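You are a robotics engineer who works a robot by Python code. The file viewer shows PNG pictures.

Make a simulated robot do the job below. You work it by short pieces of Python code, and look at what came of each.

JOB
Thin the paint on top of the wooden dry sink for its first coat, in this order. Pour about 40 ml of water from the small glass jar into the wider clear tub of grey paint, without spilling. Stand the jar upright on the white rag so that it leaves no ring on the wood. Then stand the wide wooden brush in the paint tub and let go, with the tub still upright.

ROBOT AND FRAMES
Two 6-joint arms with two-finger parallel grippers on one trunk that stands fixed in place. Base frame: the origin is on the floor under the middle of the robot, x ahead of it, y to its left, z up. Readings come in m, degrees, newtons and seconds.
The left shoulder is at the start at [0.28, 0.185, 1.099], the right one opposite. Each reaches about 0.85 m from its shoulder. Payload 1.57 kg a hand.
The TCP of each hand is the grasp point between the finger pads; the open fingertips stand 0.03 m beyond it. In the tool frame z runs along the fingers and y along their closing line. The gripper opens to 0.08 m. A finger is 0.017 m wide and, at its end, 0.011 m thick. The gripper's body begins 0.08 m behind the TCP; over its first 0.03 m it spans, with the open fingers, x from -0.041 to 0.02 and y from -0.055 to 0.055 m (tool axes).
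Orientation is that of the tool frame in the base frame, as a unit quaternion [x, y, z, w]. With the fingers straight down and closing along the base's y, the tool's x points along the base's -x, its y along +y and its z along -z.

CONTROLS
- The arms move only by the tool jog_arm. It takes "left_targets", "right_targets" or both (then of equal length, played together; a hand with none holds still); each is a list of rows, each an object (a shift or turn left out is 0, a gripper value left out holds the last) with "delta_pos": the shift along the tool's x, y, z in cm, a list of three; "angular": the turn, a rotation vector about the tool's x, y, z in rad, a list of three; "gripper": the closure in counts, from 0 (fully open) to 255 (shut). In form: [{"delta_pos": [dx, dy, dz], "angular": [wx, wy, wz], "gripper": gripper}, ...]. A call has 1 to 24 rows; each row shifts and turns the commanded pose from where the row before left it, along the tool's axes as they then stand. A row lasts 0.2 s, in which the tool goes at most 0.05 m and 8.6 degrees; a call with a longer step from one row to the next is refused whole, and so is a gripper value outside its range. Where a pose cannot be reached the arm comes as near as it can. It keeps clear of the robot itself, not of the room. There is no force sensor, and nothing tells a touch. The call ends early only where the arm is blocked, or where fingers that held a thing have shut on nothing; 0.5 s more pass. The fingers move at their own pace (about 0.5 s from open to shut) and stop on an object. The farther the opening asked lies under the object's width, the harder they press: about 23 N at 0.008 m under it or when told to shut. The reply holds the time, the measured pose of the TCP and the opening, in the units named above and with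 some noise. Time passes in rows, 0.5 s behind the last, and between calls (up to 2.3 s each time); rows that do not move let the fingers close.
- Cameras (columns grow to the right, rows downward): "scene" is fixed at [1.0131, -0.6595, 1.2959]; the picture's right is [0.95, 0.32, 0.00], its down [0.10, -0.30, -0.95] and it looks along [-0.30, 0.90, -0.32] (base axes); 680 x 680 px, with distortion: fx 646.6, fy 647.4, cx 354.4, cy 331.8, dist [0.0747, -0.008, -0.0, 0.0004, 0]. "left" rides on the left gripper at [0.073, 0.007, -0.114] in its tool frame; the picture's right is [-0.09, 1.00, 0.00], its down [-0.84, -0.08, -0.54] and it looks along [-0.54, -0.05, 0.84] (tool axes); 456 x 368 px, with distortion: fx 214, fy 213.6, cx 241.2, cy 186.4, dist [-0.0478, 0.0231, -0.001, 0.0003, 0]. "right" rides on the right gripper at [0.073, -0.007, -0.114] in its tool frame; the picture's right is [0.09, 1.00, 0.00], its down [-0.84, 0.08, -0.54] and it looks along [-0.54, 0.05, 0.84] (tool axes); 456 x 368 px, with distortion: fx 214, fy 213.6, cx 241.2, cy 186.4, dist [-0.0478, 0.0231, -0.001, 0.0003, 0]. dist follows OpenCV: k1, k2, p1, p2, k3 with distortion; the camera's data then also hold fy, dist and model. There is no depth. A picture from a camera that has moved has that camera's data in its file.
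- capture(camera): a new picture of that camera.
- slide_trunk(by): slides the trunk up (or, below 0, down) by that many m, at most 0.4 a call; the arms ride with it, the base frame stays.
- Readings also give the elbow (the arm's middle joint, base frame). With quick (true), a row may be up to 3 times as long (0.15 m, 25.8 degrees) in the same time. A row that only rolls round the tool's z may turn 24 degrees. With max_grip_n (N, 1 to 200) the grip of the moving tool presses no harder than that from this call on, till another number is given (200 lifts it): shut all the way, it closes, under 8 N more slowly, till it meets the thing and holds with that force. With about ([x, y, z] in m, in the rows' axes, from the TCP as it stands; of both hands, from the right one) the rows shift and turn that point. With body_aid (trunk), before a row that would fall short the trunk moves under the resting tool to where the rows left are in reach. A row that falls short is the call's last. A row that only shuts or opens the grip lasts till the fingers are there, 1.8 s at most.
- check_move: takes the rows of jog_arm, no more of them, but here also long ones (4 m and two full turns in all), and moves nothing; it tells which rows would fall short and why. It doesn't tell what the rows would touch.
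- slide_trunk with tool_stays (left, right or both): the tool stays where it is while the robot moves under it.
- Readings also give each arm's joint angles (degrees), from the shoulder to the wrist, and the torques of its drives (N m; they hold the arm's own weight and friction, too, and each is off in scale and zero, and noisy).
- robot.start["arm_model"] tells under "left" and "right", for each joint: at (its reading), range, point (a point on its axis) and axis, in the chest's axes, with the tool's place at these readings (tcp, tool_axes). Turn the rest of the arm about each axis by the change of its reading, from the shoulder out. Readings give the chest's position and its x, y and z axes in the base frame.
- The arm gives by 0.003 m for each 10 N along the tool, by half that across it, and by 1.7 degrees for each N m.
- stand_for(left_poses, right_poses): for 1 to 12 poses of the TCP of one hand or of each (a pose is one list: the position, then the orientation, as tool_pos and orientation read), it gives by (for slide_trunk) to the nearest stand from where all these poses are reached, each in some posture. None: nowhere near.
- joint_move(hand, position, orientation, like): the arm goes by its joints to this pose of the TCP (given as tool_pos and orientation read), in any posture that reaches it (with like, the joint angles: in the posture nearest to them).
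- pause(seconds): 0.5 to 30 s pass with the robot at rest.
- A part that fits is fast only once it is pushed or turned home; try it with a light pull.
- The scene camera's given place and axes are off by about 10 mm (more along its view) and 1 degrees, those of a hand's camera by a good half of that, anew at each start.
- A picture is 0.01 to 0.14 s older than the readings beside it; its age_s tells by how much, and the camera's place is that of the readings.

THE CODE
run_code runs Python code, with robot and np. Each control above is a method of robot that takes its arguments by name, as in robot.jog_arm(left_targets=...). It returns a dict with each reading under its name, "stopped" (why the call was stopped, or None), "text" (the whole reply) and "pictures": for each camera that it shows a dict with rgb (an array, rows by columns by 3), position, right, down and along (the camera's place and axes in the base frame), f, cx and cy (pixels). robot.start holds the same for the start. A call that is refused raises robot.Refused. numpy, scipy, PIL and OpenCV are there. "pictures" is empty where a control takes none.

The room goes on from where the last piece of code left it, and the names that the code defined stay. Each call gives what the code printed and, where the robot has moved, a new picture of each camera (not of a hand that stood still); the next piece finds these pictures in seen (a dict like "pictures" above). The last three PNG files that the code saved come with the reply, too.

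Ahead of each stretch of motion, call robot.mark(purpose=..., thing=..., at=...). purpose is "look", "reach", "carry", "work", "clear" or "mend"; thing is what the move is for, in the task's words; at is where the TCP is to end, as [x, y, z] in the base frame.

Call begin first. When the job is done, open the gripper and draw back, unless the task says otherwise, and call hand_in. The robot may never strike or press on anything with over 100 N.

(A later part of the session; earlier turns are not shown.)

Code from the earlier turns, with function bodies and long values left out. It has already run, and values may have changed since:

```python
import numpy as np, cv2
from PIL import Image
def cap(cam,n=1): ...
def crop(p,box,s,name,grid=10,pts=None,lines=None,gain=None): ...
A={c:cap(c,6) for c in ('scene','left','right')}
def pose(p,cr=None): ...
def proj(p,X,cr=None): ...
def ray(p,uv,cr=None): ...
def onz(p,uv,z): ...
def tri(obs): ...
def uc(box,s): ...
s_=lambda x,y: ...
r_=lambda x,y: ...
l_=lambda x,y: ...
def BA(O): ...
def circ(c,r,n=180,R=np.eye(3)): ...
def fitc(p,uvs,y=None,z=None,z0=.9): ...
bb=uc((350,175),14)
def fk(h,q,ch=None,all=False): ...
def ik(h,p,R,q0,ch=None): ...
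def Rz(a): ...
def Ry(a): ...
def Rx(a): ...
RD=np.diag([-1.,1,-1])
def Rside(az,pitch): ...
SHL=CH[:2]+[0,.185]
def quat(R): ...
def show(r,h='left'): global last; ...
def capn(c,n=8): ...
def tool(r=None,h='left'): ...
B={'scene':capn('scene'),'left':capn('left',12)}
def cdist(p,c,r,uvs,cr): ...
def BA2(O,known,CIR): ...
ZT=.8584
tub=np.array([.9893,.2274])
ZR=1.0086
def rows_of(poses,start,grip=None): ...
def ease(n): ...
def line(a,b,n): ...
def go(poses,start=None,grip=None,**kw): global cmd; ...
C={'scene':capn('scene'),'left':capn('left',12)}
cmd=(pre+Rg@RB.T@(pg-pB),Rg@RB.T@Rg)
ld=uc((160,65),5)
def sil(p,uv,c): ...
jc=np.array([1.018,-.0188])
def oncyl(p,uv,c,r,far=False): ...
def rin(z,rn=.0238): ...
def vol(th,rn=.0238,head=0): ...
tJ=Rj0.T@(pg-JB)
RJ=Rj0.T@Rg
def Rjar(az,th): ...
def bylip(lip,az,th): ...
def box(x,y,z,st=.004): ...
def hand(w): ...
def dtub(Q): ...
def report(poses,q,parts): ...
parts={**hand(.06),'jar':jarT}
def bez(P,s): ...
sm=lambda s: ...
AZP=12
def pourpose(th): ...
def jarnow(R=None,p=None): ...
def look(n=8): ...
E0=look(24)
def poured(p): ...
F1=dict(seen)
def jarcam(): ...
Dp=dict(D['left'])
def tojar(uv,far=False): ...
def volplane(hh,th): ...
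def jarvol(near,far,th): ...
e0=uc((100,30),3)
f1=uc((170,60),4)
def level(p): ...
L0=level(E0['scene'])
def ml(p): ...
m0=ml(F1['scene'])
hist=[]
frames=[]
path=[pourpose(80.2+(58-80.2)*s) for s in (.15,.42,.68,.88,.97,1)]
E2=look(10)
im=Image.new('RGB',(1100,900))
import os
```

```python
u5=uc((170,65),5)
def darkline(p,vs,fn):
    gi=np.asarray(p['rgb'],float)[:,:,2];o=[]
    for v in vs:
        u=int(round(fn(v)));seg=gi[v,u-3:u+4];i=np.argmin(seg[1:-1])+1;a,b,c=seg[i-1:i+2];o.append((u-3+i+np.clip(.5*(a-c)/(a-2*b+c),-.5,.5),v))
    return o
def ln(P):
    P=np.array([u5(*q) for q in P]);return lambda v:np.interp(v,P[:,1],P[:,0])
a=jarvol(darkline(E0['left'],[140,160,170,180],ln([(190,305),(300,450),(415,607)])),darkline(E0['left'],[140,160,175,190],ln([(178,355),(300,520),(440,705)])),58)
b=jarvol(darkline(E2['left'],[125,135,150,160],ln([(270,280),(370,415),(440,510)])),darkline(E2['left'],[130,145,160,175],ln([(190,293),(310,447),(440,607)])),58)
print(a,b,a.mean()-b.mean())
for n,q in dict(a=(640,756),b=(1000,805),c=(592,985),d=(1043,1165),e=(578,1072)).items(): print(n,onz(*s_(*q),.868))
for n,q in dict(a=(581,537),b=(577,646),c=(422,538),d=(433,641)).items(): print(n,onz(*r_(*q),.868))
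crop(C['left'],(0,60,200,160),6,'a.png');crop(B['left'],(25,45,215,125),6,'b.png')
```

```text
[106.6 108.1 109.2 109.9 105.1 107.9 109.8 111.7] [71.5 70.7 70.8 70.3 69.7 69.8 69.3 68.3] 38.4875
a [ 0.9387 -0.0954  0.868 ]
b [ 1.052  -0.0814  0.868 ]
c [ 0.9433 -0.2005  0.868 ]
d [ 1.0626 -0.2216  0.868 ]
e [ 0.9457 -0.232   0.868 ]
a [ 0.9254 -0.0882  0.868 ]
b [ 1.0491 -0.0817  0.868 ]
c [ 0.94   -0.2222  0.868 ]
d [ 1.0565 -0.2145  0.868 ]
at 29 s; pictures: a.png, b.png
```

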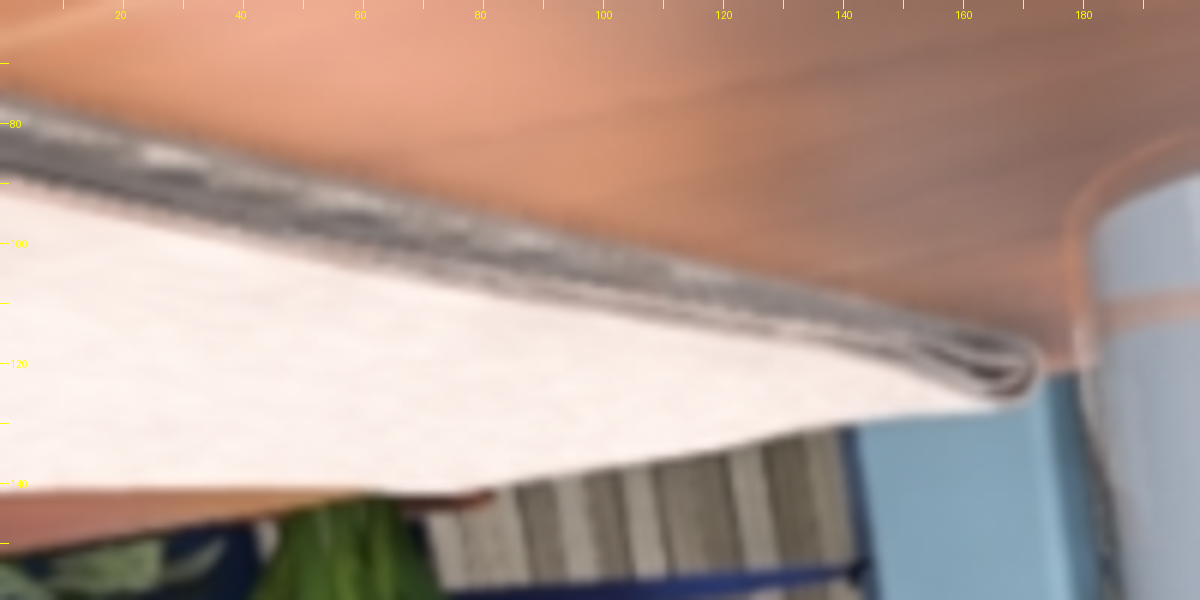

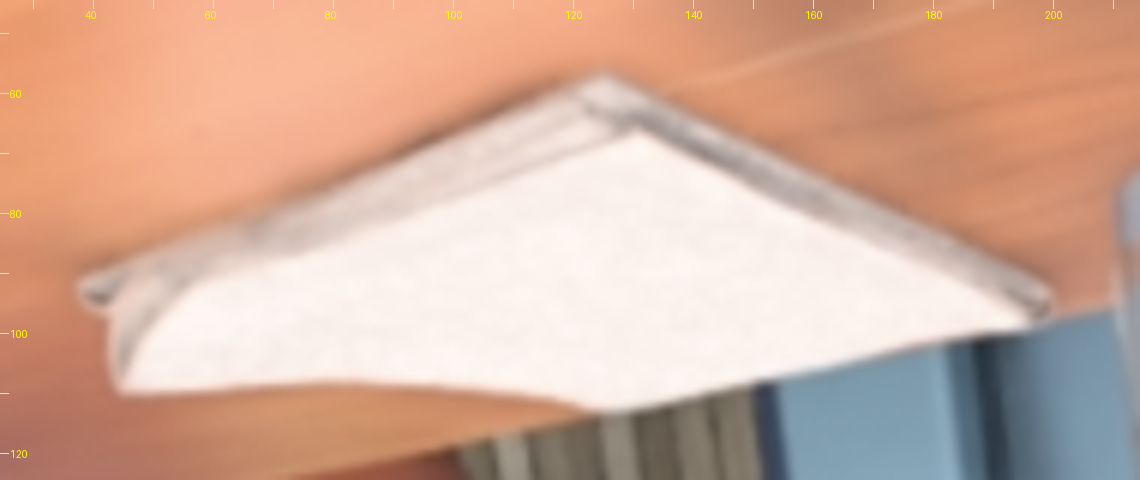

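```python
rag=np.array([.998,-.152]);azr=np.degrees(np.arctan2(*(rag-SHL)[::-1]))
pr=np.r_[rag,ZT+.008]+Rz(azr)@tJ;Rr=Rz(azr)@RJ
p0=cmd[0];N=24;path=[]
for u in np.arange(1,N+1)/N:
    s=sm(u);p=bez([p0,p0+[0,-.14,-.03],pr+[0,.0,.055],pr+[0,0,.035],pr],s)
    azarm=np.degrees(np.arctan2(*(p[:2]-SHL)[::-1]));az0=np.degrees(np.arctan2(*(p0[:2]-SHL)[::-1]))
    k=1-sm(u/.58)
    path.append((p,Rjar(azarm+(AZP-az0)*k,58*k)@RJ))
report(path,last['left_joint angles'],parts)
print(robot.check_move(left_targets=rows_of(path,cmd))['text'])
```

```text
[0.988 0.136 1.065] [  1.  45.   0.  83. -49. -21. 103.] 0.0 {'fing': (17, 157), 'body': (50, 182), 'cam': (104, 182), 'jar': (31, 146)}
[0.988 0.128 1.063] [  0.  46.   0.  82. -50. -21. 102.] 0.0 {'fing': (21, 155), 'body': (51, 181), 'cam': (107, 179), 'jar': (34, 143)}
[0.988 0.115 1.06 ] [ -1.  46.   0.  82. -51. -19.  99.] 0.0 {'fing': (25, 153), 'body': (53, 180), 'cam': (110, 173), 'jar': (40, 138)}
[0.988 0.097 1.056] [ -3.  46.   0.  81. -51. -17.  95.] 0.0 {'fing': (35, 150), 'body': (57, 179), 'cam': (116, 166), 'jar': (50, 132)}
[0.989 0.076 1.051] [ -5.  47.   0.  80. -51. -15.  89.] 0.0 {'fing': (50, 147), 'body': (64, 177), 'cam': (124, 157), 'jar': (64, 124)}
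[0.989 0.052 1.044] [ -7.  48.   0.  78. -49. -13.  82.] 0.0 {'fing': (69, 143), 'body': (74, 175), 'cam': (133, 148), 'jar': (83, 117)}
[0.989 0.026 1.037] [-10.  50.   0.  77. -44. -12.  71.] 0.0 {'fing': (91, 138), 'body': (88, 172), 'cam': (145, 137), 'jar': (107, 109)}
[ 0.99  -0.     1.029] [-13.  51.   0.  75. -37. -10.  58.] 0.0 {'fing': (114, 134), 'body': (107, 168), 'cam': (158, 127), 'jar': (133, 101)}
[ 0.99  -0.027  1.02 ] [-15.  54.   0.  72. -28. -10.  44.] 0.0 {'fing': (137, 129), 'body': (128, 164), 'cam': (173, 116), 'jar': (160, 93)}
[ 0.991 -0.052  1.011] [-18.  56.   0.  70. -18.  -9.  29.] 0.0 {'fing': (158, 123), 'body': (149, 159), 'cam': (189, 106), 'jar': (187, 86)}
[ 0.991 -0.075  1.002] [-20.  58.   0.  67. -10.  -9.  16.] 0.0 {'fing': (178, 118), 'body': (168, 153), 'cam': (204, 96), 'jar': (211, 78)}
[ 0.992 -0.095  0.993] [-21.  61.   0.  64.  -4. -10.   7.] 0.0 {'fing': (195, 112), 'body': (183, 147), 'cam': (217, 87), 'jar': (232, 71)}
[ 0.993 -0.112  0.985] [-22.  63.   0.  62.  -1. -10.   2.] 0.0 {'fing': (210, 105), 'body': (196, 140), 'cam': (229, 78), 'jar': (250, 64)}
[ 0.993 -0.125  0.976] [-23.  65.   0.  59.  -0.  -9.   0.] 0.0 {'fing': (223, 97), 'body': (206, 132), 'cam': (238, 70), 'jar': (264, 56)}
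[ 0.993 -0.135  0.969] [-24.  67.   0.  57.  -0.  -9.   0.] 0.0 {'fing': (233, 90), 'body': (215, 124), 'cam': (246, 62), 'jar': (274, 48)}
[ 0.993 -0.142  0.962] [-25.  68.   0.  55.  -0.  -8.   0.] 0.0 {'fing': (239, 82), 'body': (221, 117), 'cam': (251, 55), 'jar': (281, 41)}
[ 0.994 -0.146  0.955] [-25.  70.   0.  54.  -0.  -8.   0.] 0.0 {'fing': (244, 76), 'body': (225, 110), 'cam': (255, 48), 'jar': (286, 34)}
[ 0.994 -0.149  0.949] [-25.  71.   0.  53.  -0.  -8.   0.] 0.0 {'fing': (247, 70), 'body': (227, 104), 'cam': (257, 42), 'jar': (289, 28)}
[ 0.994 -0.15   0.943] [-25.  71.   0.  52.  -0.  -9.   0.] 0.0 {'fing': (249, 64), 'body': (229, 99), 'cam': (259, 37), 'jar': (291, 23)}
[ 0.994 -0.151  0.938] [-25.  72.   0.  52.  -0.  -9.   0.] 0.0 {'fing': (249, 59), 'body': (230, 94), 'cam': (260, 32), 'jar': (292, 18)}
[ 0.994 -0.151  0.934] [-25.  73.   0.  52.  -0.  -9.   0.] 0.0 {'fing': (250, 55), 'body': (230, 90), 'cam': (260, 28), 'jar': (293, 14)}
[ 0.994 -0.151  0.931] [-25.  73.   0.  51.  -0.  -9.   0.] 0.0 {'fing': (250, 52), 'body': (231, 87), 'cam': (260, 24), 'jar': (293, 11)}
[ 0.994 -0.151  0.929] [-25.  73.   0.  51.  -0.  -9.   0.] 0.0 {'fing': (250, 50), 'body': (231, 85), 'cam': (261, 22), 'jar': (293, 9)}
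[ 0.994 -0.151  0.929] [-25.  73.   0.  51.  -0.  -9.   0.] 0.0 {'fing': (250, 49), 'body': (231, 84), 'cam': (261, 22), 'jar': (293, 8)}
every row is in reach
at 29 s; pictures: scene
```

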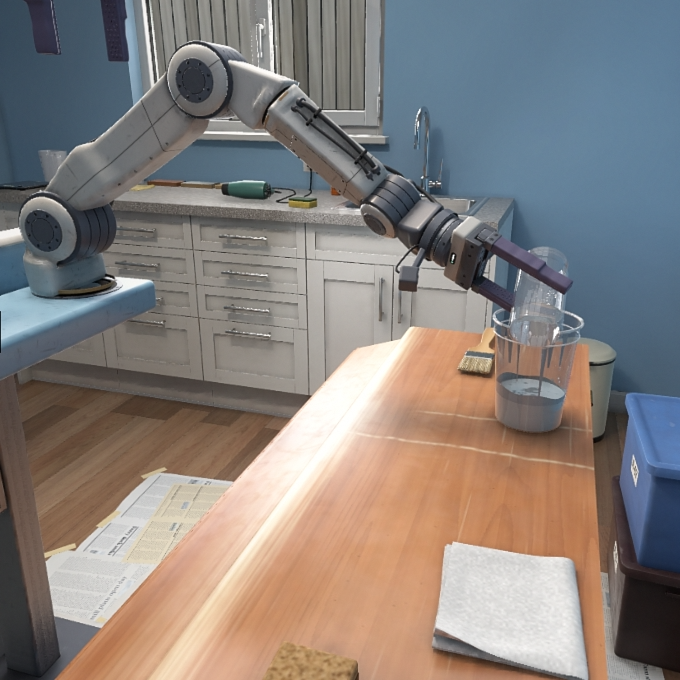

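```python
robot.mark(purpose='carry',thing='small glass jar onto the white rag',at=pr.tolist())
r=go(path,start=cmd)
G1={'scene':capn('scene',4),'left':capn('left',4)}
crop(G1['left'],(110,20,350,190),5,'a.png',gain=1.5);crop(G1['scene'],(400,460,610,680),5,'b.png')
```

```text
t 34.4 stopped None pos [0.9942, -0.152, 0.9289] ori [0.182, 0.824, -0.118, 0.523] w 0.0597 
 q [-25.3, 73.3, 0.0, 51.2, 0.8, -9.4, -0.4] tau [-0.11, -22.47, -0.05, -7.61, 0.07, -1.53, -0.03] chest [0.2794, -0.0008, 1.0996]
 err mm [ 0.4218 -1.2305  0.3869] deg [-0.1528  0.2268  0.0656]
at 34 s; pictures: scene, left, a.png, b.png
```

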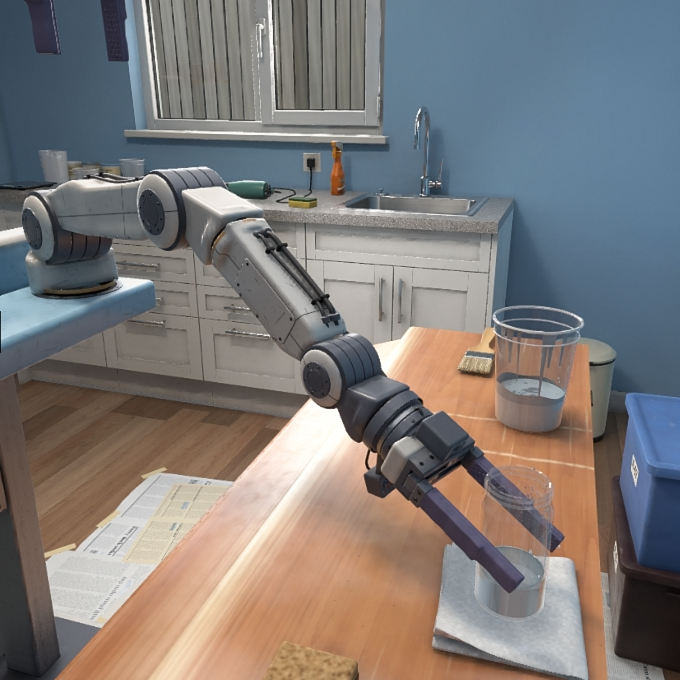

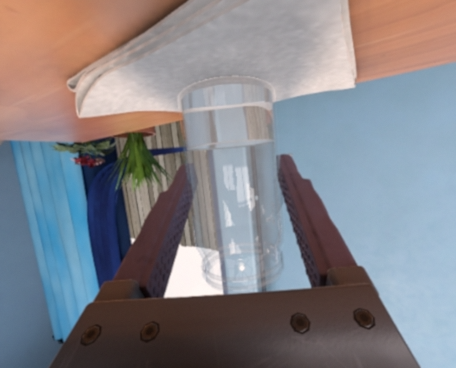

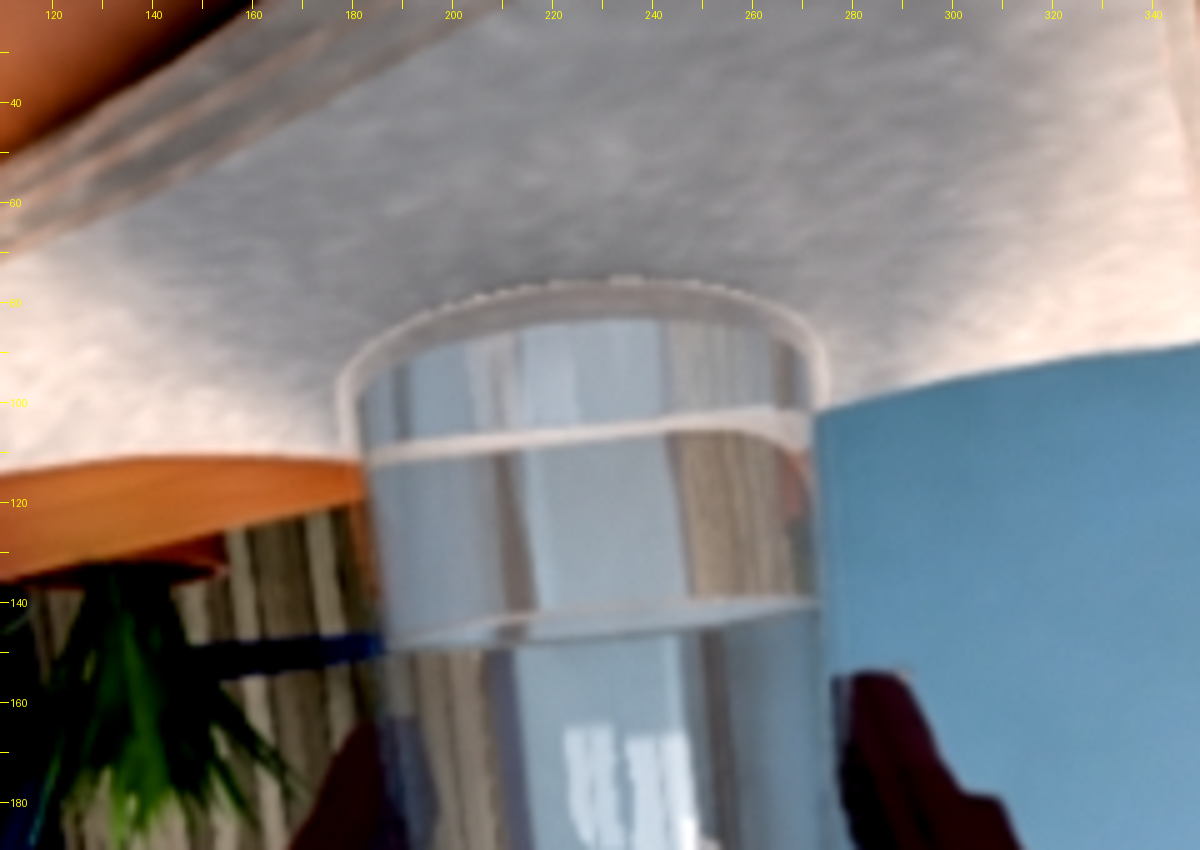

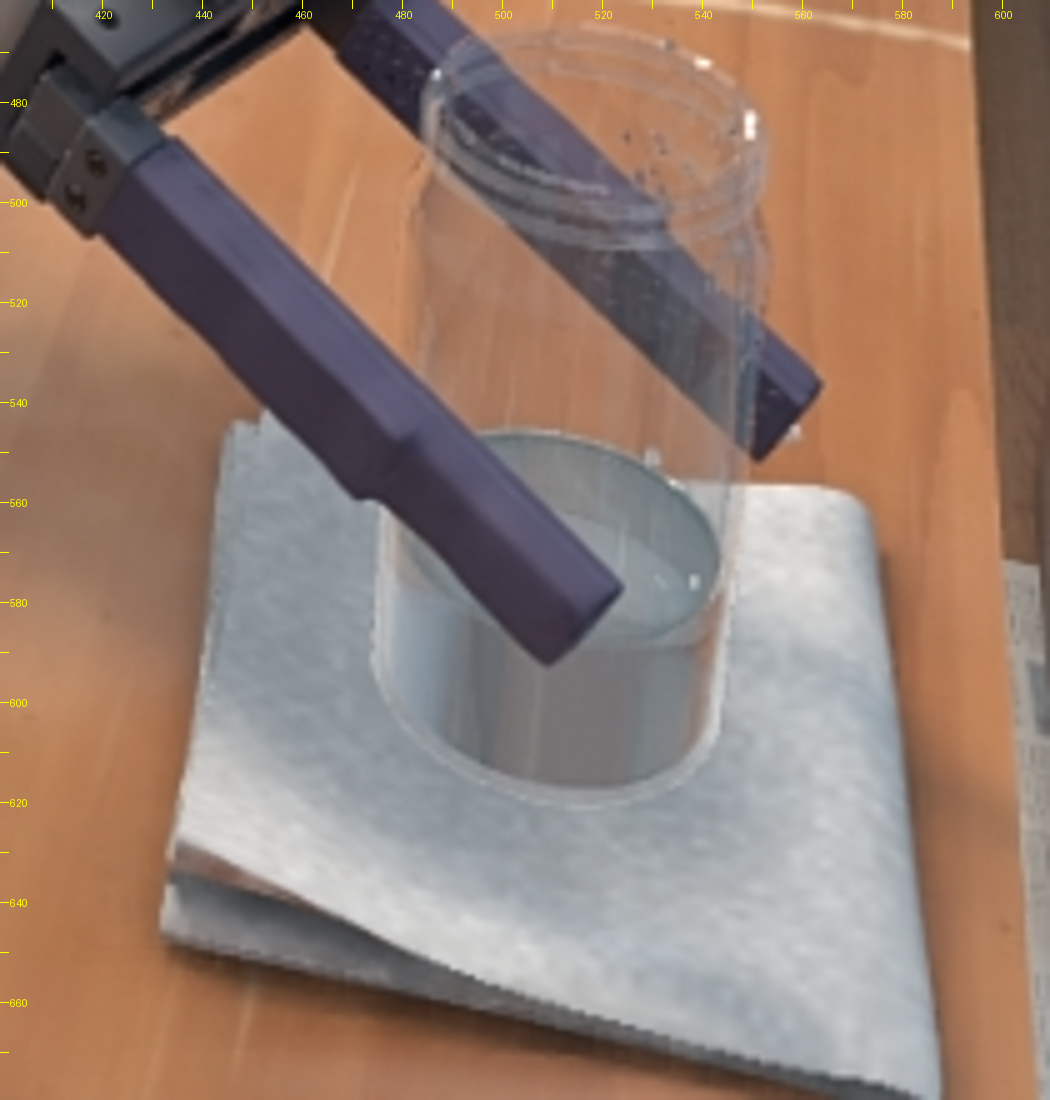

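```python
g1=uc((110,20),5)
print('ml from jar', np.pi*.028**2*1e6*(np.mean([sil(Dp,ld(150,550),jc)[1],sil(Dp,ld(575,513),jc)[1]])-np.mean([sil(Dp,g1(388,645),jc)[1],sil(Dp,g1(818,603),jc)[1]])))
pr2=pr-[0,0,.0025]
robot.mark(purpose='carry',thing='small glass jar onto the white rag',at=pr2.tolist())
r=go(line(cmd,(pr2,Rr),2),start=cmd)
```

```text
ml from jar 40.59529587130823
t 35.0 stopped None pos [0.9945, -0.1526, 0.9256] ori [0.182, 0.824, -0.118, 0.523] w 0.0597 
 q [-25.3, 73.6, 0.0, 51.0, 0.7, -9.5, -0.4] tau [-0.26, -22.5, -0.12, -7.49, 0.04, -1.48, -0.01] chest [0.2794, -0.0008, 1.0996]
 err mm [ 0.7218 -1.8305 -0.4131] deg [-0.1529  0.2267  0.0166]
at 35 s; pictures: scene
```

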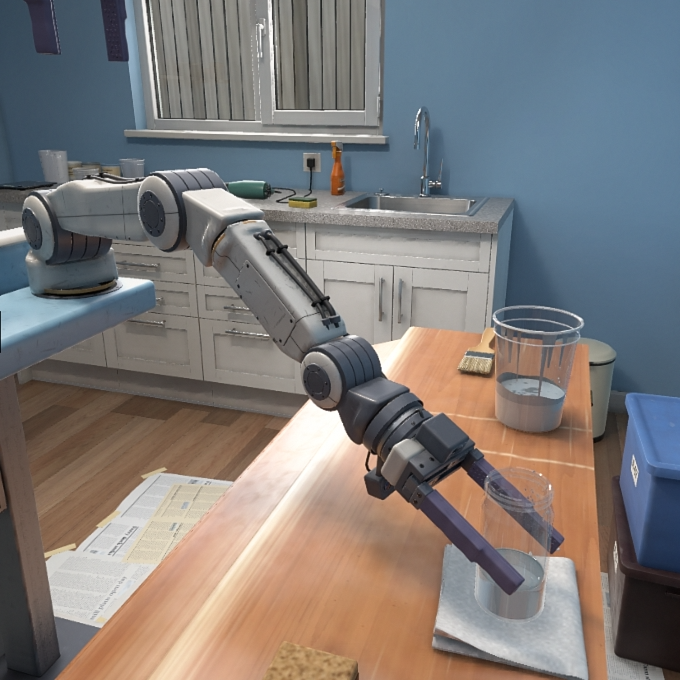

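```python
pr2=pr-[0,0,.0048]
robot.mark(purpose='carry',thing='small glass jar onto the white rag',at=pr2.tolist())
r=go(line(cmd,(pr2,Rr),2),start=cmd)
G2={'scene':capn('scene',4),'left':capn('left',4)}
crop(G2['left'],(110,20,350,190),5,'a.png',gain=1.5)
```

```text
t 35.7 stopped None pos [0.9929, -0.1518, 0.9245] ori [0.182, 0.824, -0.118, 0.523] w 0.0597 
 q [-25.3, 74.0, 0.0, 50.7, 0.8, -9.5, -0.5] tau [0.04, -22.55, -0.12, -7.45, 0.02, -1.56, -0.01] chest [0.2794, -0.0007, 1.0996]
 err mm [-0.8782 -1.0305  0.7869] deg [-0.1529  0.2267  0.0166]
at 36 s; pictures: scene, a.png
```

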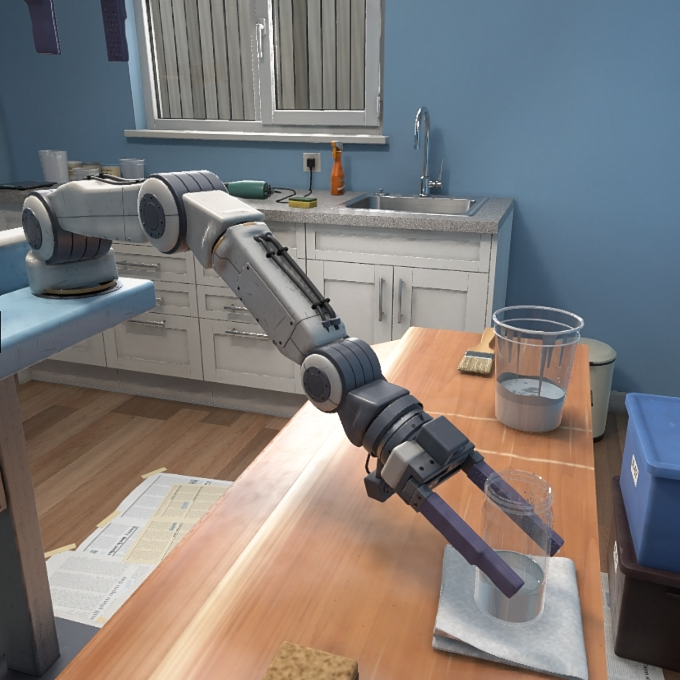

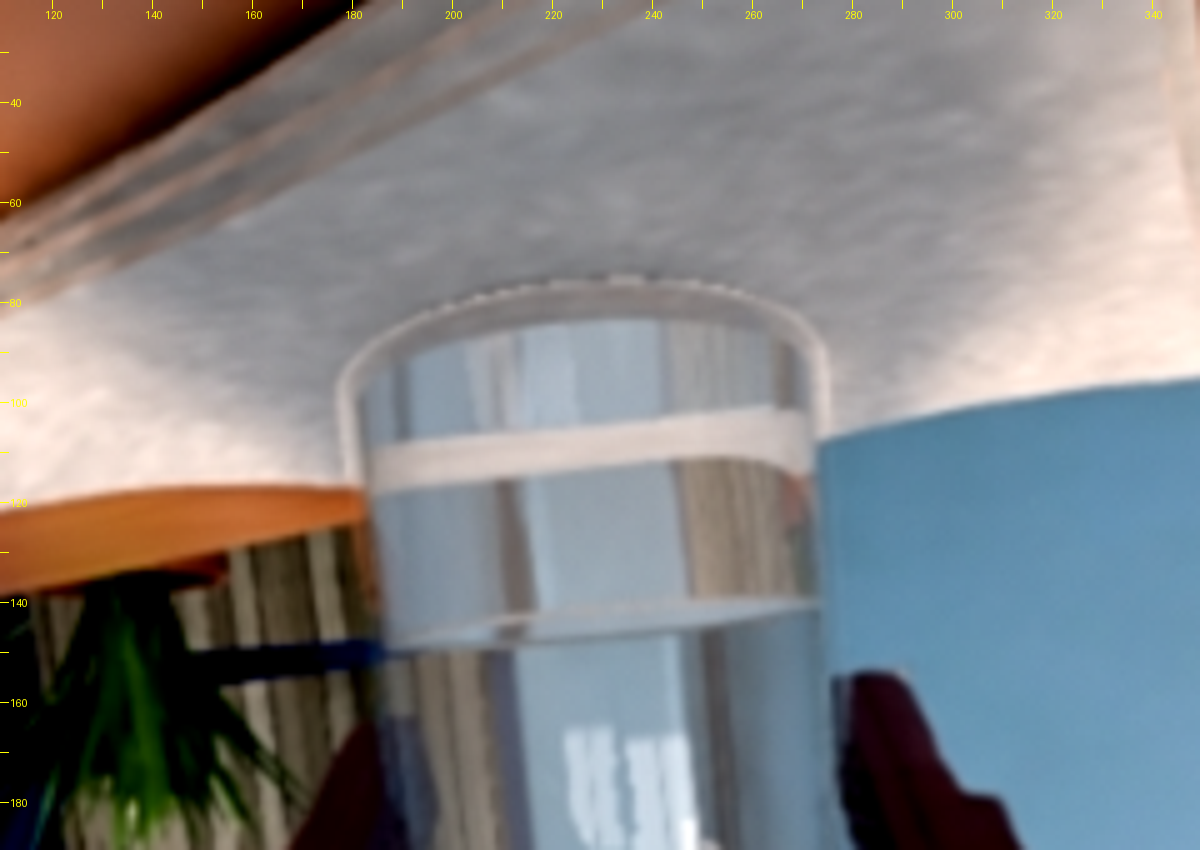

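```python
pr2=pr-[0,0,.0073]
robot.mark(purpose='carry',thing='small glass jar onto the white rag',at=pr2.tolist())
r=go(line(cmd,(pr2,Rr),2),start=cmd)
G2={'scene':capn('scene',4),'left':capn('left',4)}
crop(G2['left'],(110,20,350,190),5,'a.png',gain=1.5)
```

```text
t 36.4 stopped None pos [0.9927, -0.1518, 0.9235] ori [0.182, 0.824, -0.118, 0.523] w 0.0597 
 q [-25.3, 74.0, 0.0, 51.0, 0.6, -10.0, -0.3] tau [0.63, -21.32, -0.01, -6.04, -0.11, -1.16, 0.03] chest [0.2793, -0.0007, 1.0997]
 err mm [-1.0782 -1.0305  2.2869] deg [-0.1529  0.2267  0.0166]
at 36 s; pictures: scene, a.png
```

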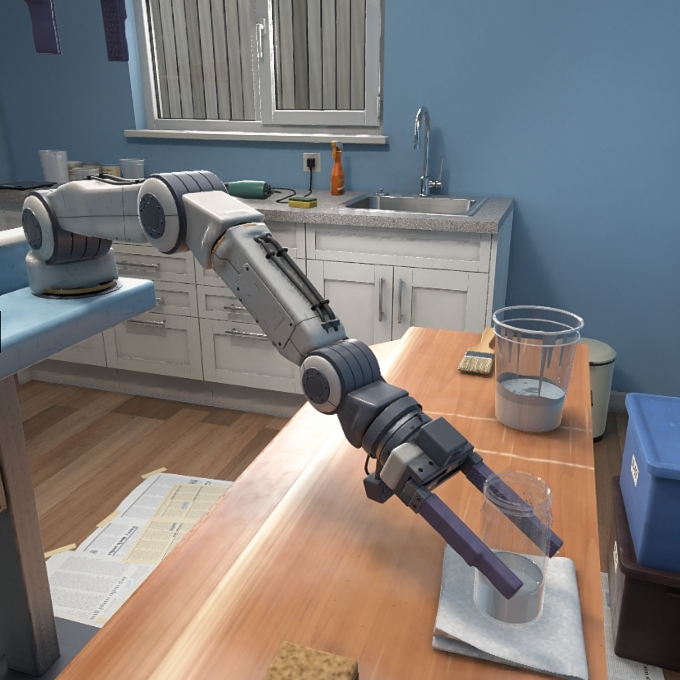

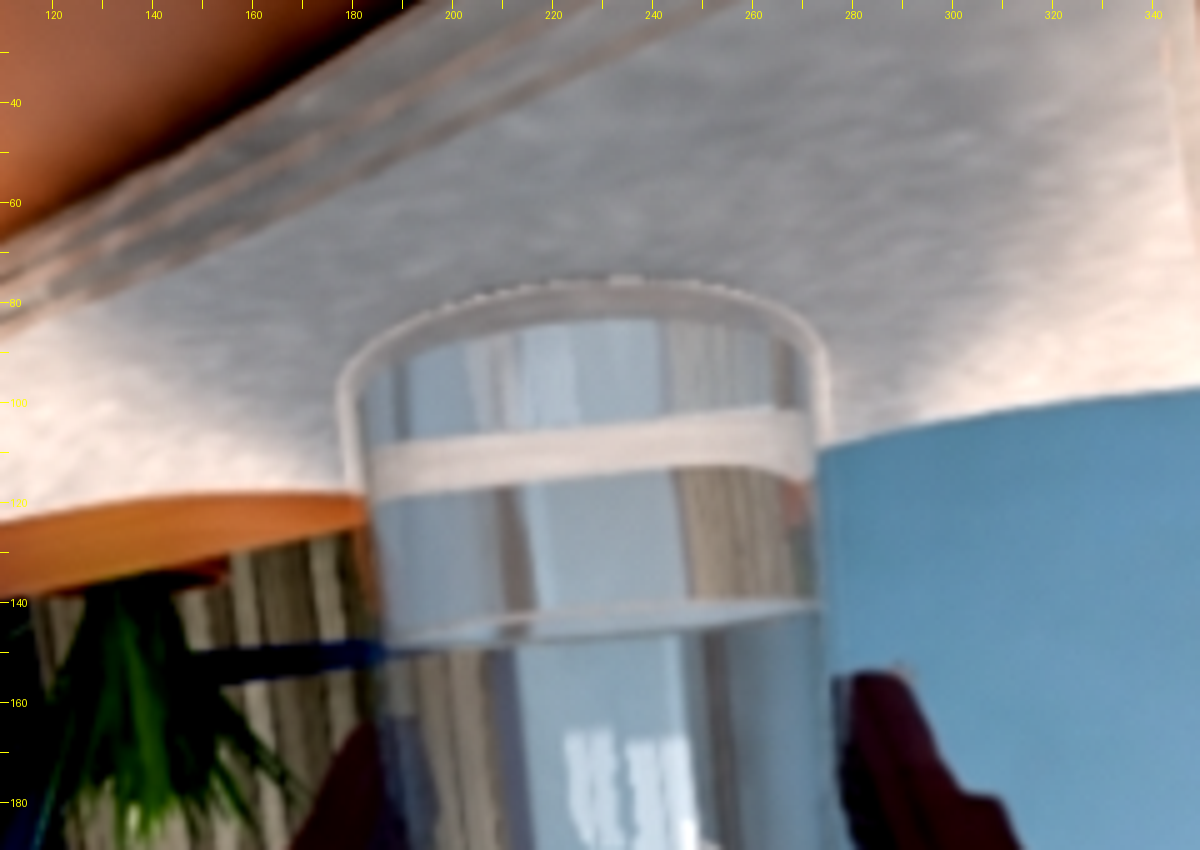

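```python
Hh={'scene':capn('scene',16),'right':capn('right',16)}
crop(Hh['scene'],(445,315,515,385),14,'a.png',grid=5)
crop(Hh['right'],(350,175,440,220),14,'b.png',grid=5,gain=1.5)
crop(A['left'],(260,180,310,215),18,'c.png',grid=5)
for n,q in dict(b1=(250,220),b2=(172,398),f1=(455,250),f2=(378,418),f3=(565,265),f4=(478,424),n1=(700,325),n2=(680,392),m1=(850,340),m2=(825,412),h1=(980,345),h2=(950,428),end=(1062,385)).items(): print(n,onz(A['right'],bb(*q),.867))
print(onz(A['right'],bb(1015,325),ZT),onz(A['right'],bb(930,440),ZT))
```

```text
b1 [0.8675 0.3581 0.867 ]
b2 [0.9218 0.3614 0.867 ]
f1 [0.871 0.413 0.867]
f2 [0.923  0.4174 0.867 ]
f3 [0.8727 0.4427 0.867 ]
f4 [0.9224 0.4443 0.867 ]
n1 [0.8869 0.4861 0.867 ]
n2 [0.9076 0.4918 0.867 ]
m1 [0.8877 0.5269 0.867 ]
m2 [0.9101 0.5329 0.867 ]
h1 [0.886  0.5611 0.867 ]
h2 [0.912  0.5684 0.867 ]
end [0.896  0.5895 0.867 ]
[0.8846 0.5763 0.8584] [0.9222 0.5751 0.8584]
at 36 s; pictures: a.png, b.png, c.png
```

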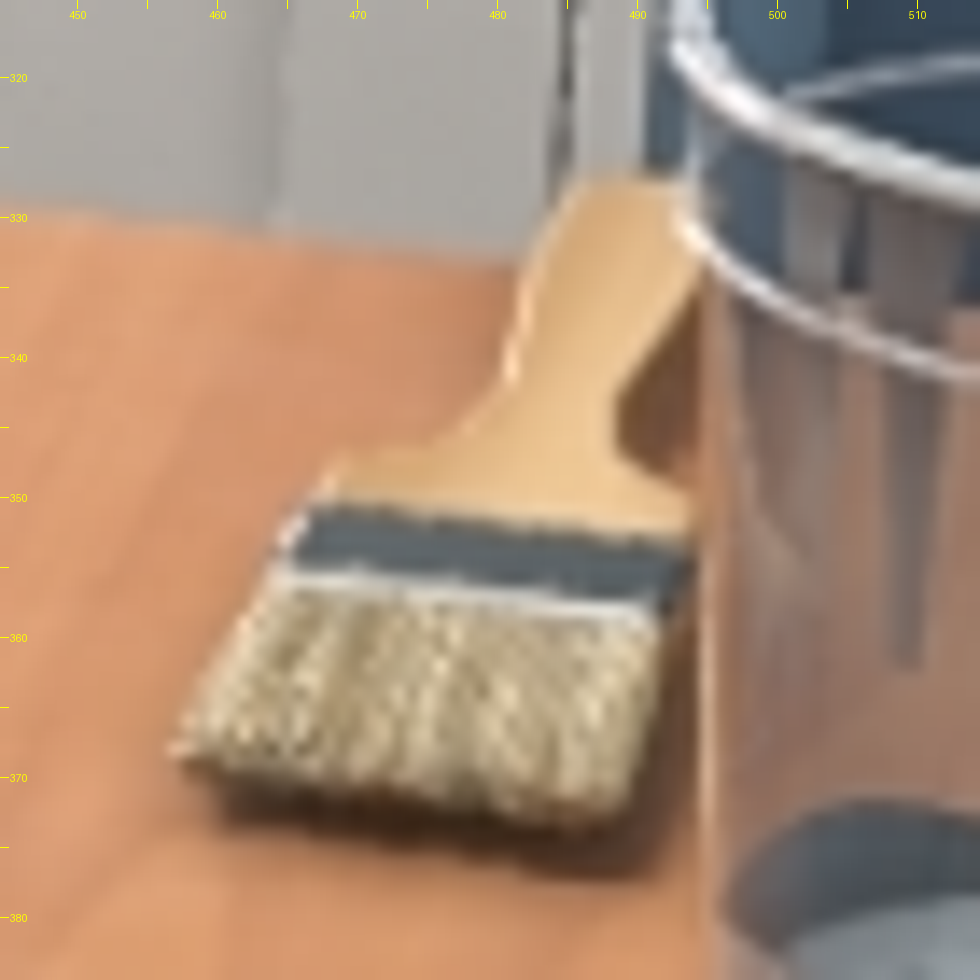

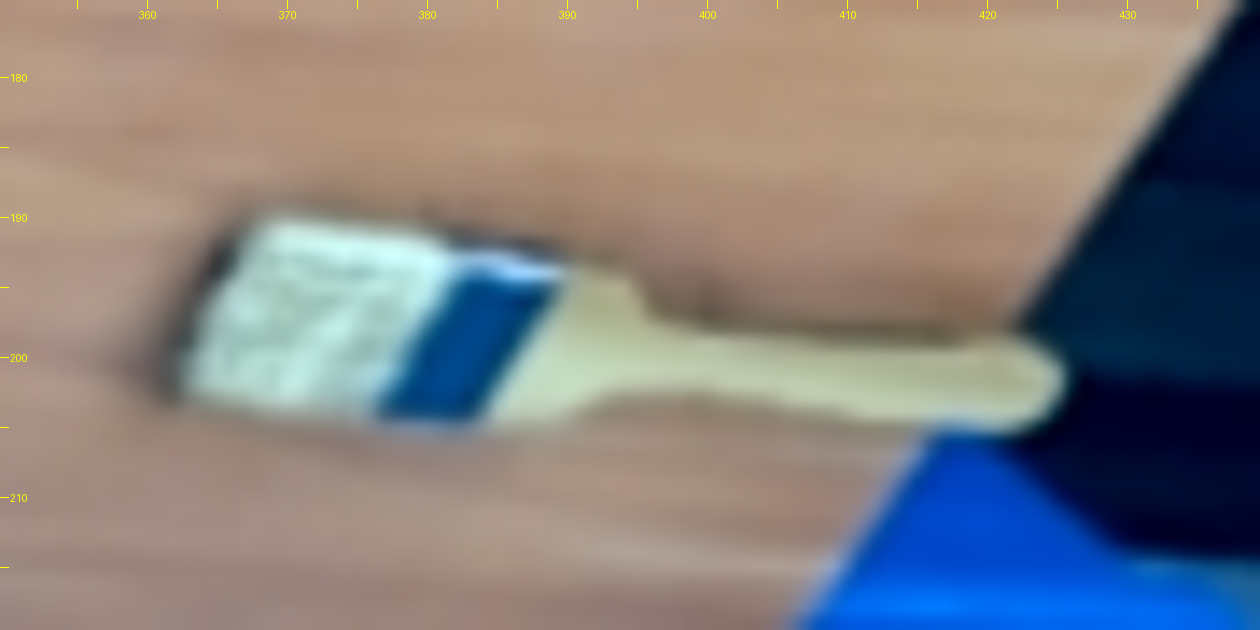

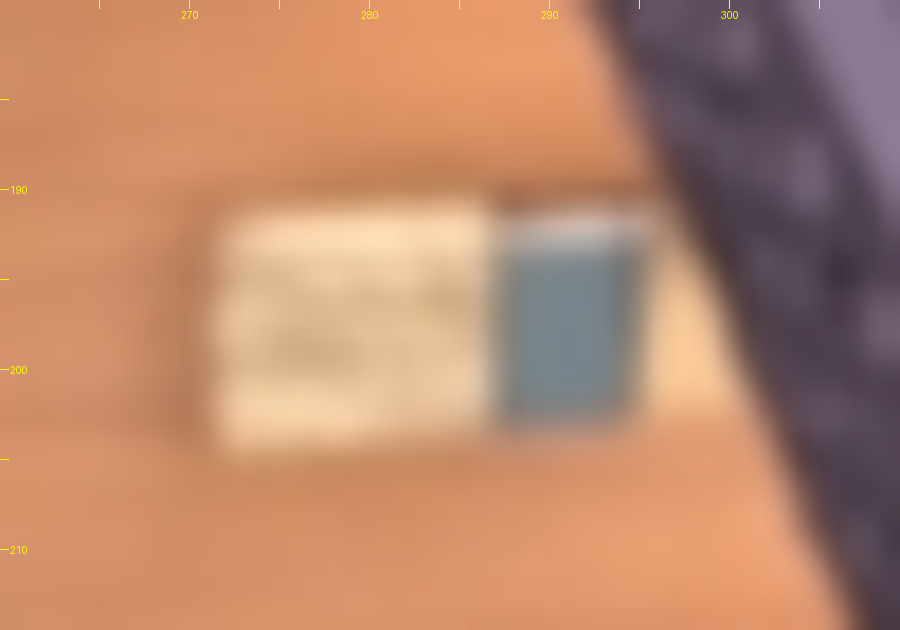

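```python
def Rbr(gam,al,be): return Rz(gam)@Ry(-be)@Rx(al)@Rz(90)@RD
def tippose(xy,R,w,h0):
    # handle's axis (z=.8665) passes between the pads on the tool's axis; lowest finger corner h0 over the top
    cs=np.array([[sx*.0085,sy*(w/2+.009),.03] for sx in(-1,1) for sy in(-1,1)])@R.T
    z=ZT+h0-cs[:,2].min();d=(.8665-z)/R[2,2];return np.r_[np.array(xy)-d*R[:2,2],z],d
for y,gam,al,be in[(.555,0,0,0),(.555,0,10,10),(.555,0,20,10),(.53,0,20,10),(.51,0,20,12),(.487,0,18,11),(.487,0,20,10),(.487,-5,20,10),(.487,0,25,8)]:
    R=Rbr(gam,al,be);p,d=tippose([.897,y],R,.028,.002);q,e=ik('left',p,R,[25,80,0,30,20,50,60])
    print(y,gam,al,be,p,round(d,4),q.round(0),round(e,1),robot.stand_for(left_poses=[p.tolist()+quat(R)])['text'])
R1=Rbr(-3,20,11);p1,_=tippose([.897,.487],R1,.03,.002);pre1=p1-.045*R1[:,2]
qb,e=ik('left',pre1,R1,[25,80,0,30,20,50,60]);print(pre1,qb,e)
back=cmd[0]-.095*Rr[:,2];qa,e=ik('left',back,Rr,last['left_joint angles'])
hp=np.vstack(list(hand(.08).values()))
for s in np.linspace(0,1,13):
    p,R=fk('left',qa+(qb-qa)*s);Q=p+hp@R.T;print(p,'tub',round(dtub(Q),3),'jar',np.hypot(*(Q[:,:2]-rag).T).min().round(3),'z',(Q[:,2].min()-ZT).round(3))
```

```text
0.555 0 0 0 [0.897  0.555  0.8904] 0.0239 [31. 83.  0. 13. -0. 70. 59.] 64.4 by: None
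0.555 0 10 10 [0.892  0.5499 0.8949] 0.0293 [30. 83.  0. 13. -4. 65. 62.] 24.9 by: None
0.555 0 20 10 [0.892  0.5445 0.895 ] 0.0308 [ 26.  84.   0.  13. -15.  64.  70.] 12.2 by: None
0.53 0 20 10 [0.892  0.5195 0.895 ] 0.0308 [ 24.  84.   0.  13. -16.  66.  72.] 4.9 by: None
0.51 0 20 12 [0.8908 0.4992 0.8956] 0.0317 [ 23.  75.   0.  32. -17.  56.  77.] 0.0 by: None
0.487 0 18 11 [0.8914 0.4774 0.8954] 0.0309 [ 21.  73.   0.  34. -15.  57.  77.] 0.0 by: None
0.487 0 20 10 [0.892  0.4765 0.895 ] 0.0308 [ 20.  74.   0.  33. -18.  58.  79.] 0.0 by: None
0.487 -5 20 10 [0.8911 0.4769 0.895 ] 0.0308 [ 21.  72.   0.  38. -17.  54.  74.] 0.0 by: None
0.487 0 25 8 [0.8931 0.474  0.8941] 0.0307 [ 18.  76.   0.  30. -25.  60.  83.] 0.0 by: None
[0.8819 0.4616 0.937 ] [ 19.9426  63.1379   0.      47.8322 -17.9951  52.4993  77.9362] 0.0001537841234845897
[ 0.9158 -0.1143  0.9614] tub 0.224 jar 0.071 z 0.055
[ 0.9365 -0.0751  0.953 ] tub 0.182 jar 0.053 z 0.054
[ 0.9538 -0.0328  0.9455] tub 0.14 jar 0.067 z 0.055
[0.9674 0.0123 0.939 ] tub 0.097 jar 0.108 z 0.045
[0.9768 0.0599 0.9336] tub 0.055 jar 0.156 z 0.036
[0.9819 0.1094 0.9292] tub 0.009 jar 0.204 z 0.029
[0.9824 0.1603 0.9261] tub 0.0 jar 0.256 z 0.024
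[0.978  0.2122 0.9243] tub 0.0 jar 0.304 z 0.021
[0.9686 0.2643 0.9239] tub 0.0 jar 0.348 z 0.021
[0.9542 0.316  0.925 ] tub 0.0 jar 0.381 z 0.022
[0.9349 0.3666 0.9275] tub 0.027 jar 0.413 z 0.026
[0.9107 0.4153 0.9315] tub 0.07 jar 0.448 z 0.031
[0.8819 0.4616 0.937 ] tub 0.095 jar 0.487 z 0.038
at 36 s; pictures: scene
```

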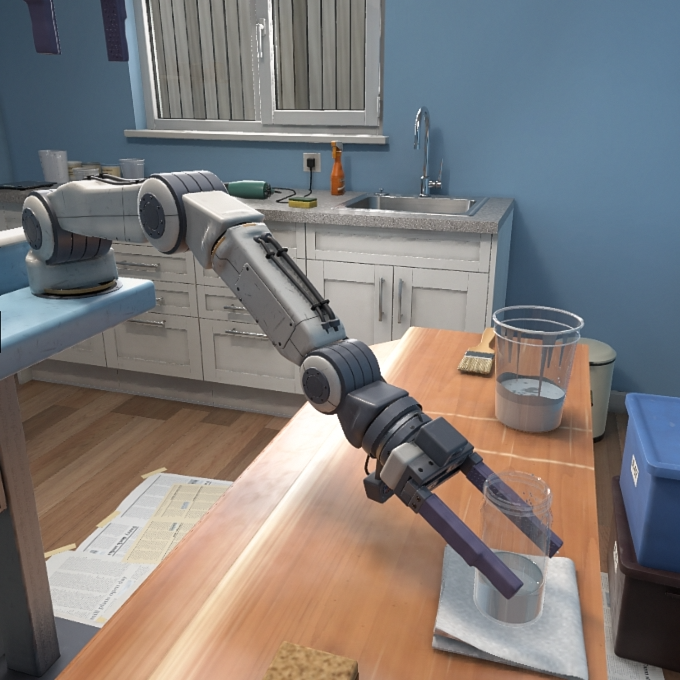

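```python
mid=(np.array([.80,.2,1.0]),Rz(30)@Ry(-20)@RD)
for x,y,gam,al,be in[(.897,.51,0,20,12),(.897,.487,0,20,10),(.897,.487,-5,20,14),(.897,.487,0,20,20),(.897,.55,0,20,30),(.8,.5,30,-10,0),(.78,.48,30,-10,0),(.77,.45,30,-10,0)]:
    R=Rbr(gam,al,be);p,d=tippose([x,y],R,.028,.002);q,e=ik('left',p,R,[25,80,0,30,20,50,60])
    print(x,y,gam,al,be,q.round(0),round(e,1),robot.stand_for(left_poses=[p.tolist()+quat(R)])['text'],'|',robot.check_move(left_targets=rows_of([(back,Rr),mid,(p,R)],cmd))['text'])
```

```text
0.897 0.51 0 20 12 [ 23.  75.   0.  32. -17.  56.  77.] 0.0 by: None | every row is in reach
0.897 0.487 0 20 10 [ 20.  74.   0.  33. -18.  58.  79.] 0.0 by: None | every row is in reach
0.897 0.487 -5 20 14 [ 22.  67.   0.  49. -17.  44.  76.] 0.0 by: None | every row is in reach
0.897 0.487 0 20 20 [ 22.  63.   0.  59. -20.  35.  86.] 0.0 by: 0.0 | every row is in reach
0.897 0.55 0 20 30 [ 29.  62.   0.  63. -12.  20.  76.] 0.0 by: 0.0 | every row is in reach
0.8 0.5 30 -10 0 [35. 72.  0. 36. 10. 73. 82.] 0.0 by: None | left hand would fall short: row 3 (row 3: joint 4 at its end (1 is at the shoulder); short by 0.274 m and 81.0 degrees; another posture of the arm reaches the last pose; with body_aid the robot looks for a place from which the rows are in reach)
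0.78 0.48 30 -10 0 [35. 63.  0. 55. 11. 64. 80.] 0.0 by: 0.0 | left hand would fall short: row 3 (row 3: joint 4 at its end (1 is at the shoulder); short by 0.259 m and 81.0 degrees; another posture of the arm reaches the last pose; with body_aid the robot looks for a place from which the rows are in reach)
0.77 0.45 30 -10 0 [33. 58.  0. 66. 12. 57. 81.] 0.0 by: 0.0 | left hand would fall short: row 3 (row 3: joint 4 at its end (1 is at the shoulder); short by 0.227 m and 77.0 degrees; another posture of the arm reaches the last pose; with body_aid the robot looks for a place from which the rows are in reach)
at 36 s; pictures: scene
```

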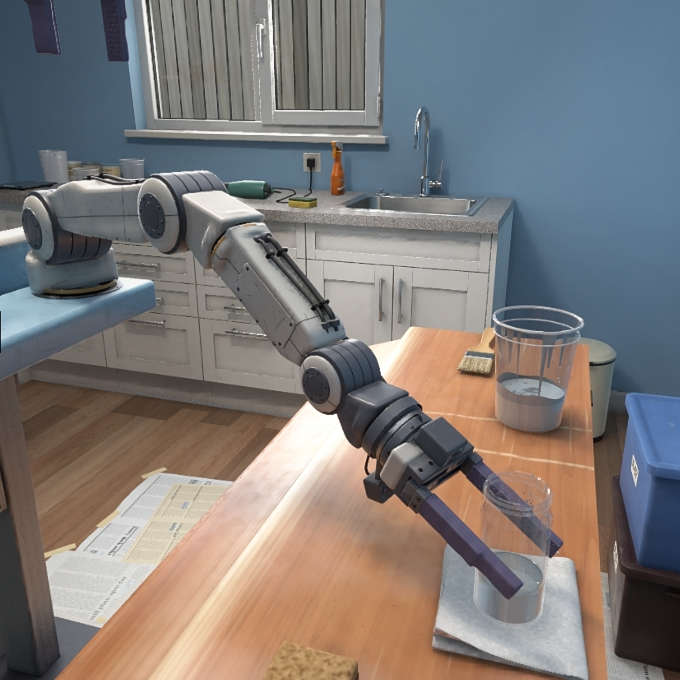

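```python
pre1=p1-.05*R1[:,2];qb,e=ik('left',pre1,R1,[25,80,0,30,20,50,60])
for M,pit in[([.86,-.05,1.06],30),([.82,-.04,1.03],35),([.80,-.02,1.03],40),([.80,.05,1.02],45),([.78,.05,1.02],45),([.80,.12,1.02],50),([.78,.15,1.0],50)]:
    M=np.array(M);RM=Rside(np.degrees(np.arctan2(*(M[:2]-SHL)[::-1])),pit);qa,e=ik('left',M,RM,last['left_joint angles'])
    ds=[]
    for s in np.linspace(0,1,21):
        p,R=fk('left',qa+(qb-qa)*s);Q=p+hp@R.T;ds.append((dtub(Q),Q[:,2].min()-ZT))
    print(M,qa.round(0),np.min(ds,0),fk('left',qa,all=True)[2][[3,5]].round(2).tolist())
```

```text
[ 0.86 -0.05  1.06] [-22.  32.   0. 104.  -0. -16.   0.] [0.     0.0426] [[0.47, 0.11, 1.36], [0.68, 0.02, 1.17]]
[ 0.82 -0.04  1.03] [-23.  30.   0. 112.  -0. -17.   0.] [0.     0.0426] [[0.46, 0.11, 1.37], [0.65, 0.03, 1.16]]
[ 0.8  -0.02  1.03] [-21.  26.   0. 115.  -0. -11.   0.] [0.     0.0426] [[0.44, 0.12, 1.38], [0.64, 0.04, 1.17]]
[0.8  0.05 1.02] [-14.  24.   0. 117.  -0.  -6.   0.] [0.     0.0426] [[0.44, 0.14, 1.38], [0.65, 0.09, 1.18]]
[0.78 0.05 1.02] [-15.  22.   0. 121.  -0.  -8.   0.] [0.     0.0426] [[0.43, 0.14, 1.39], [0.63, 0.09, 1.18]]
[0.8  0.12 1.02] [ -7.  23.   0. 116.   0.   1.  -0.] [0.     0.0426] [[0.44, 0.16, 1.39], [0.66, 0.14, 1.19]]
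[0.78 0.15 1.  ] [ -4.  23.   0. 122.  -0.  -4.   0.] [0.0091 0.0426] [[0.44, 0.17, 1.39], [0.64, 0.16, 1.17]]
at 36 s; pictures: none, as the robot has not moved
```

```python
def azof(p): return np.degrees(np.arctan2(*(np.array(p)[:2]-SHL)[::-1]))
M=np.array([.835,.40,.995]);p0=cmd[0];N=19;path=[]
for u in np.arange(1,N+1)/N:
    s=sm(u);p=bez([p0,p0-.13*Rr[:,2],[.82,-.07,1.0],[.82,.18,1.0],M],s)
    path.append((p,Rside(azof(p),25+10*sm((u-.3)/.7))))
report(path,last['left_joint angles'],hand(.08))
print([round((np.hypot(*((p+hp@R.T)[:,:2]-rag).T).min()-.0305)*1000) for p,R in path])
qa,e=ik('left',*path[-1],[20,30,0,110,0,-15,0])
for s in np.linspace(0,1,7):
    p,R=fk('left',qa+(qb-qa)*s);Q=p+hp@R.T;print(p,dtub(Q).round(3),(Q[:,2].min()-ZT).round(3))
print(robot.check_move(left_targets=rows_of(path,cmd))['text'],max(np.linalg.norm(r_['delta_pos']) for r_ in rows_of(path,cmd)))
```

```text
[ 0.99  -0.149  0.923] [-25.  73.   0.  53.  -0. -11.   0.] 0.0 {'fing': (240, 44), 'body': (231, 78), 'cam': (261, 16)}
[ 0.981 -0.145  0.928] [-25.  70.   0.  58.  -0. -14.   0.] 0.0 {'fing': (237, 49), 'body': (228, 83), 'cam': (261, 21)}
[ 0.966 -0.138  0.935] [-25.  66.   0.  66.  -0. -17.   0.] 0.0 {'fing': (233, 56), 'body': (225, 91), 'cam': (261, 28)}
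[ 0.948 -0.128  0.944] [-25.  62.   0.  74.  -0. -21.   0.] 0.0 {'fing': (227, 65), 'body': (223, 99), 'cam': (260, 37)}
[ 0.928 -0.116  0.954] [-25.  57.   0.  83.  -0. -25.   0.] 0.0 {'fing': (221, 74), 'body': (220, 109), 'cam': (258, 47)}
[ 0.907 -0.099  0.963] [-24.  53.   0.  91.  -0. -28.   0.] 0.0 {'fing': (214, 84), 'body': (215, 119), 'cam': (255, 56)}
[ 0.888 -0.077  0.972] [-23.  48.   0.  98.  -0. -31.   0.] 0.0 {'fing': (203, 93), 'body': (206, 128), 'cam': (251, 66)}
[ 0.87  -0.048  0.98 ] [-21.  44.   0. 106.  -0. -34.   0.] 0.0 {'fing': (184, 100), 'body': (196, 136), 'cam': (244, 75)}
[ 0.855 -0.012  0.986] [-19.  40.   0. 112.  -0. -35.   0.] 0.0 {'fing': (159, 106), 'body': (184, 144), 'cam': (237, 83)}
[0.843 0.032 0.991] [-15.  37.   0. 117.  -0. -37.   0.] 0.0 {'fing': (127, 111), 'body': (172, 150), 'cam': (229, 90)}
[0.835 0.082 0.994] [-10.  34.   0. 121.  -0. -37.   0.] 0.0 {'fing': (94, 114), 'body': (163, 155), 'cam': (221, 96)}
[0.83  0.137 0.996] [ -5.  32.   0. 123.  -0. -36.   0.] 0.0 {'fing': (73, 115), 'body': (161, 158), 'cam': (217, 100)}
[0.828 0.194 0.997] [  1.  31.   0. 124.  -0. -34.   0.] 0.0 {'fing': (74, 116), 'body': (162, 161), 'cam': (217, 104)}
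[0.828 0.249 0.997] [  7.  31.   0. 122.  -0. -32.   0.] 0.0 {'fing': (69, 115), 'body': (158, 162), 'cam': (214, 107)}
[0.83  0.298 0.997] [ 12.  32.   0. 120.  -0. -29.   0.] 0.0 {'fing': (65, 115), 'body': (151, 163), 'cam': (212, 109)}
[0.831 0.341 0.996] [ 16.  33.   0. 117.  -0. -26.   0.] 0.0 {'fing': (78, 114), 'body': (148, 164), 'cam': (214, 110)}
[0.833 0.373 0.996] [ 19.  34.   0. 114.  -0. -23.   0.] 0.0 {'fing': (96, 113), 'body': (151, 164), 'cam': (218, 111)}
[0.835 0.393 0.995] [ 21.  35.   0. 111.  -0. -22.   0.] 0.0 {'fing': (110, 112), 'body': (155, 164), 'cam': (222, 112)}
[0.835 0.4   0.995] [ 21.  35.   0. 111.  -0. -21.   0.] 0.0 {'fing': (115, 112), 'body': (157, 164), 'cam': (223, 112)}
[9, 9, 9, 16, 29, 48, 71, 96, 123, 157, 197, 244, 295, 346, 393, 432, 461, 479, 485]
[0.835 0.4   0.995] 0.115 0.112
[0.8595 0.4049 0.9781] 0.106 0.086
[0.877  0.4123 0.9638] 0.102 0.066
[0.8877 0.4222 0.9526] 0.106 0.051
[0.8917 0.4342 0.945 ] 0.108 0.043
[0.8894 0.4472 0.9413] 0.11 0.04
[0.881  0.4599 0.9416] 0.095 0.043
every row is in reach 5.653365286704914
at 36 s; pictures: scene
```

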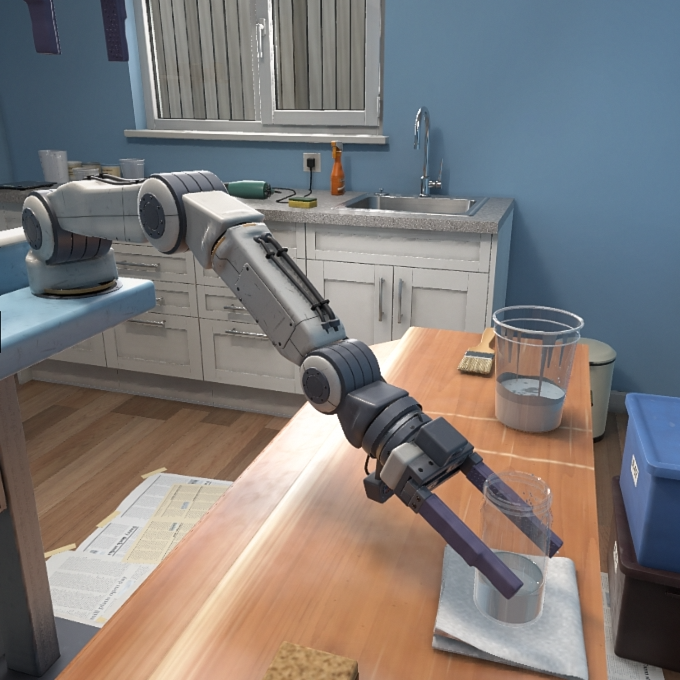

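```python
N=23;path=[cmd]
for u in np.arange(1,N+1)/N:
    s=sm(u);p=bez([p0,p0-.13*Rr[:,2],[.82,-.07,1.0],[.82,.18,1.0],M],s)
    path.append((p,Rside(azof(p),25+10*sm((u-.3)/.7))))
grip=[0]+[None]*N;grip[15]=128
robot.mark(purpose='clear',thing='small glass jar',at=M.tolist())
r=go(path,start=cmd,grip=grip)
K={'scene':capn('scene',6),'left':capn('left',6)}
crop(K['scene'],(400,280,620,680),3,'a.png')
```

```text
t 41.8 stopped None pos [0.8365, 0.3998, 0.9956] ori [-0.159, 0.874, 0.081, 0.452] w 0.0394 
 q [21.3, 35.6, 0.0, 110.5, -1.5, -20.8, 1.1] tau [0.24, -14.41, -0.17, -4.71, 0.09, -0.98, -0.03] chest [0.2793, -0.0006, 1.0996]
 err mm [ 1.5 -0.2  0.6] deg [-0.2325  0.2642 -0.6569]
at 42 s; pictures: scene, left, a.png
```

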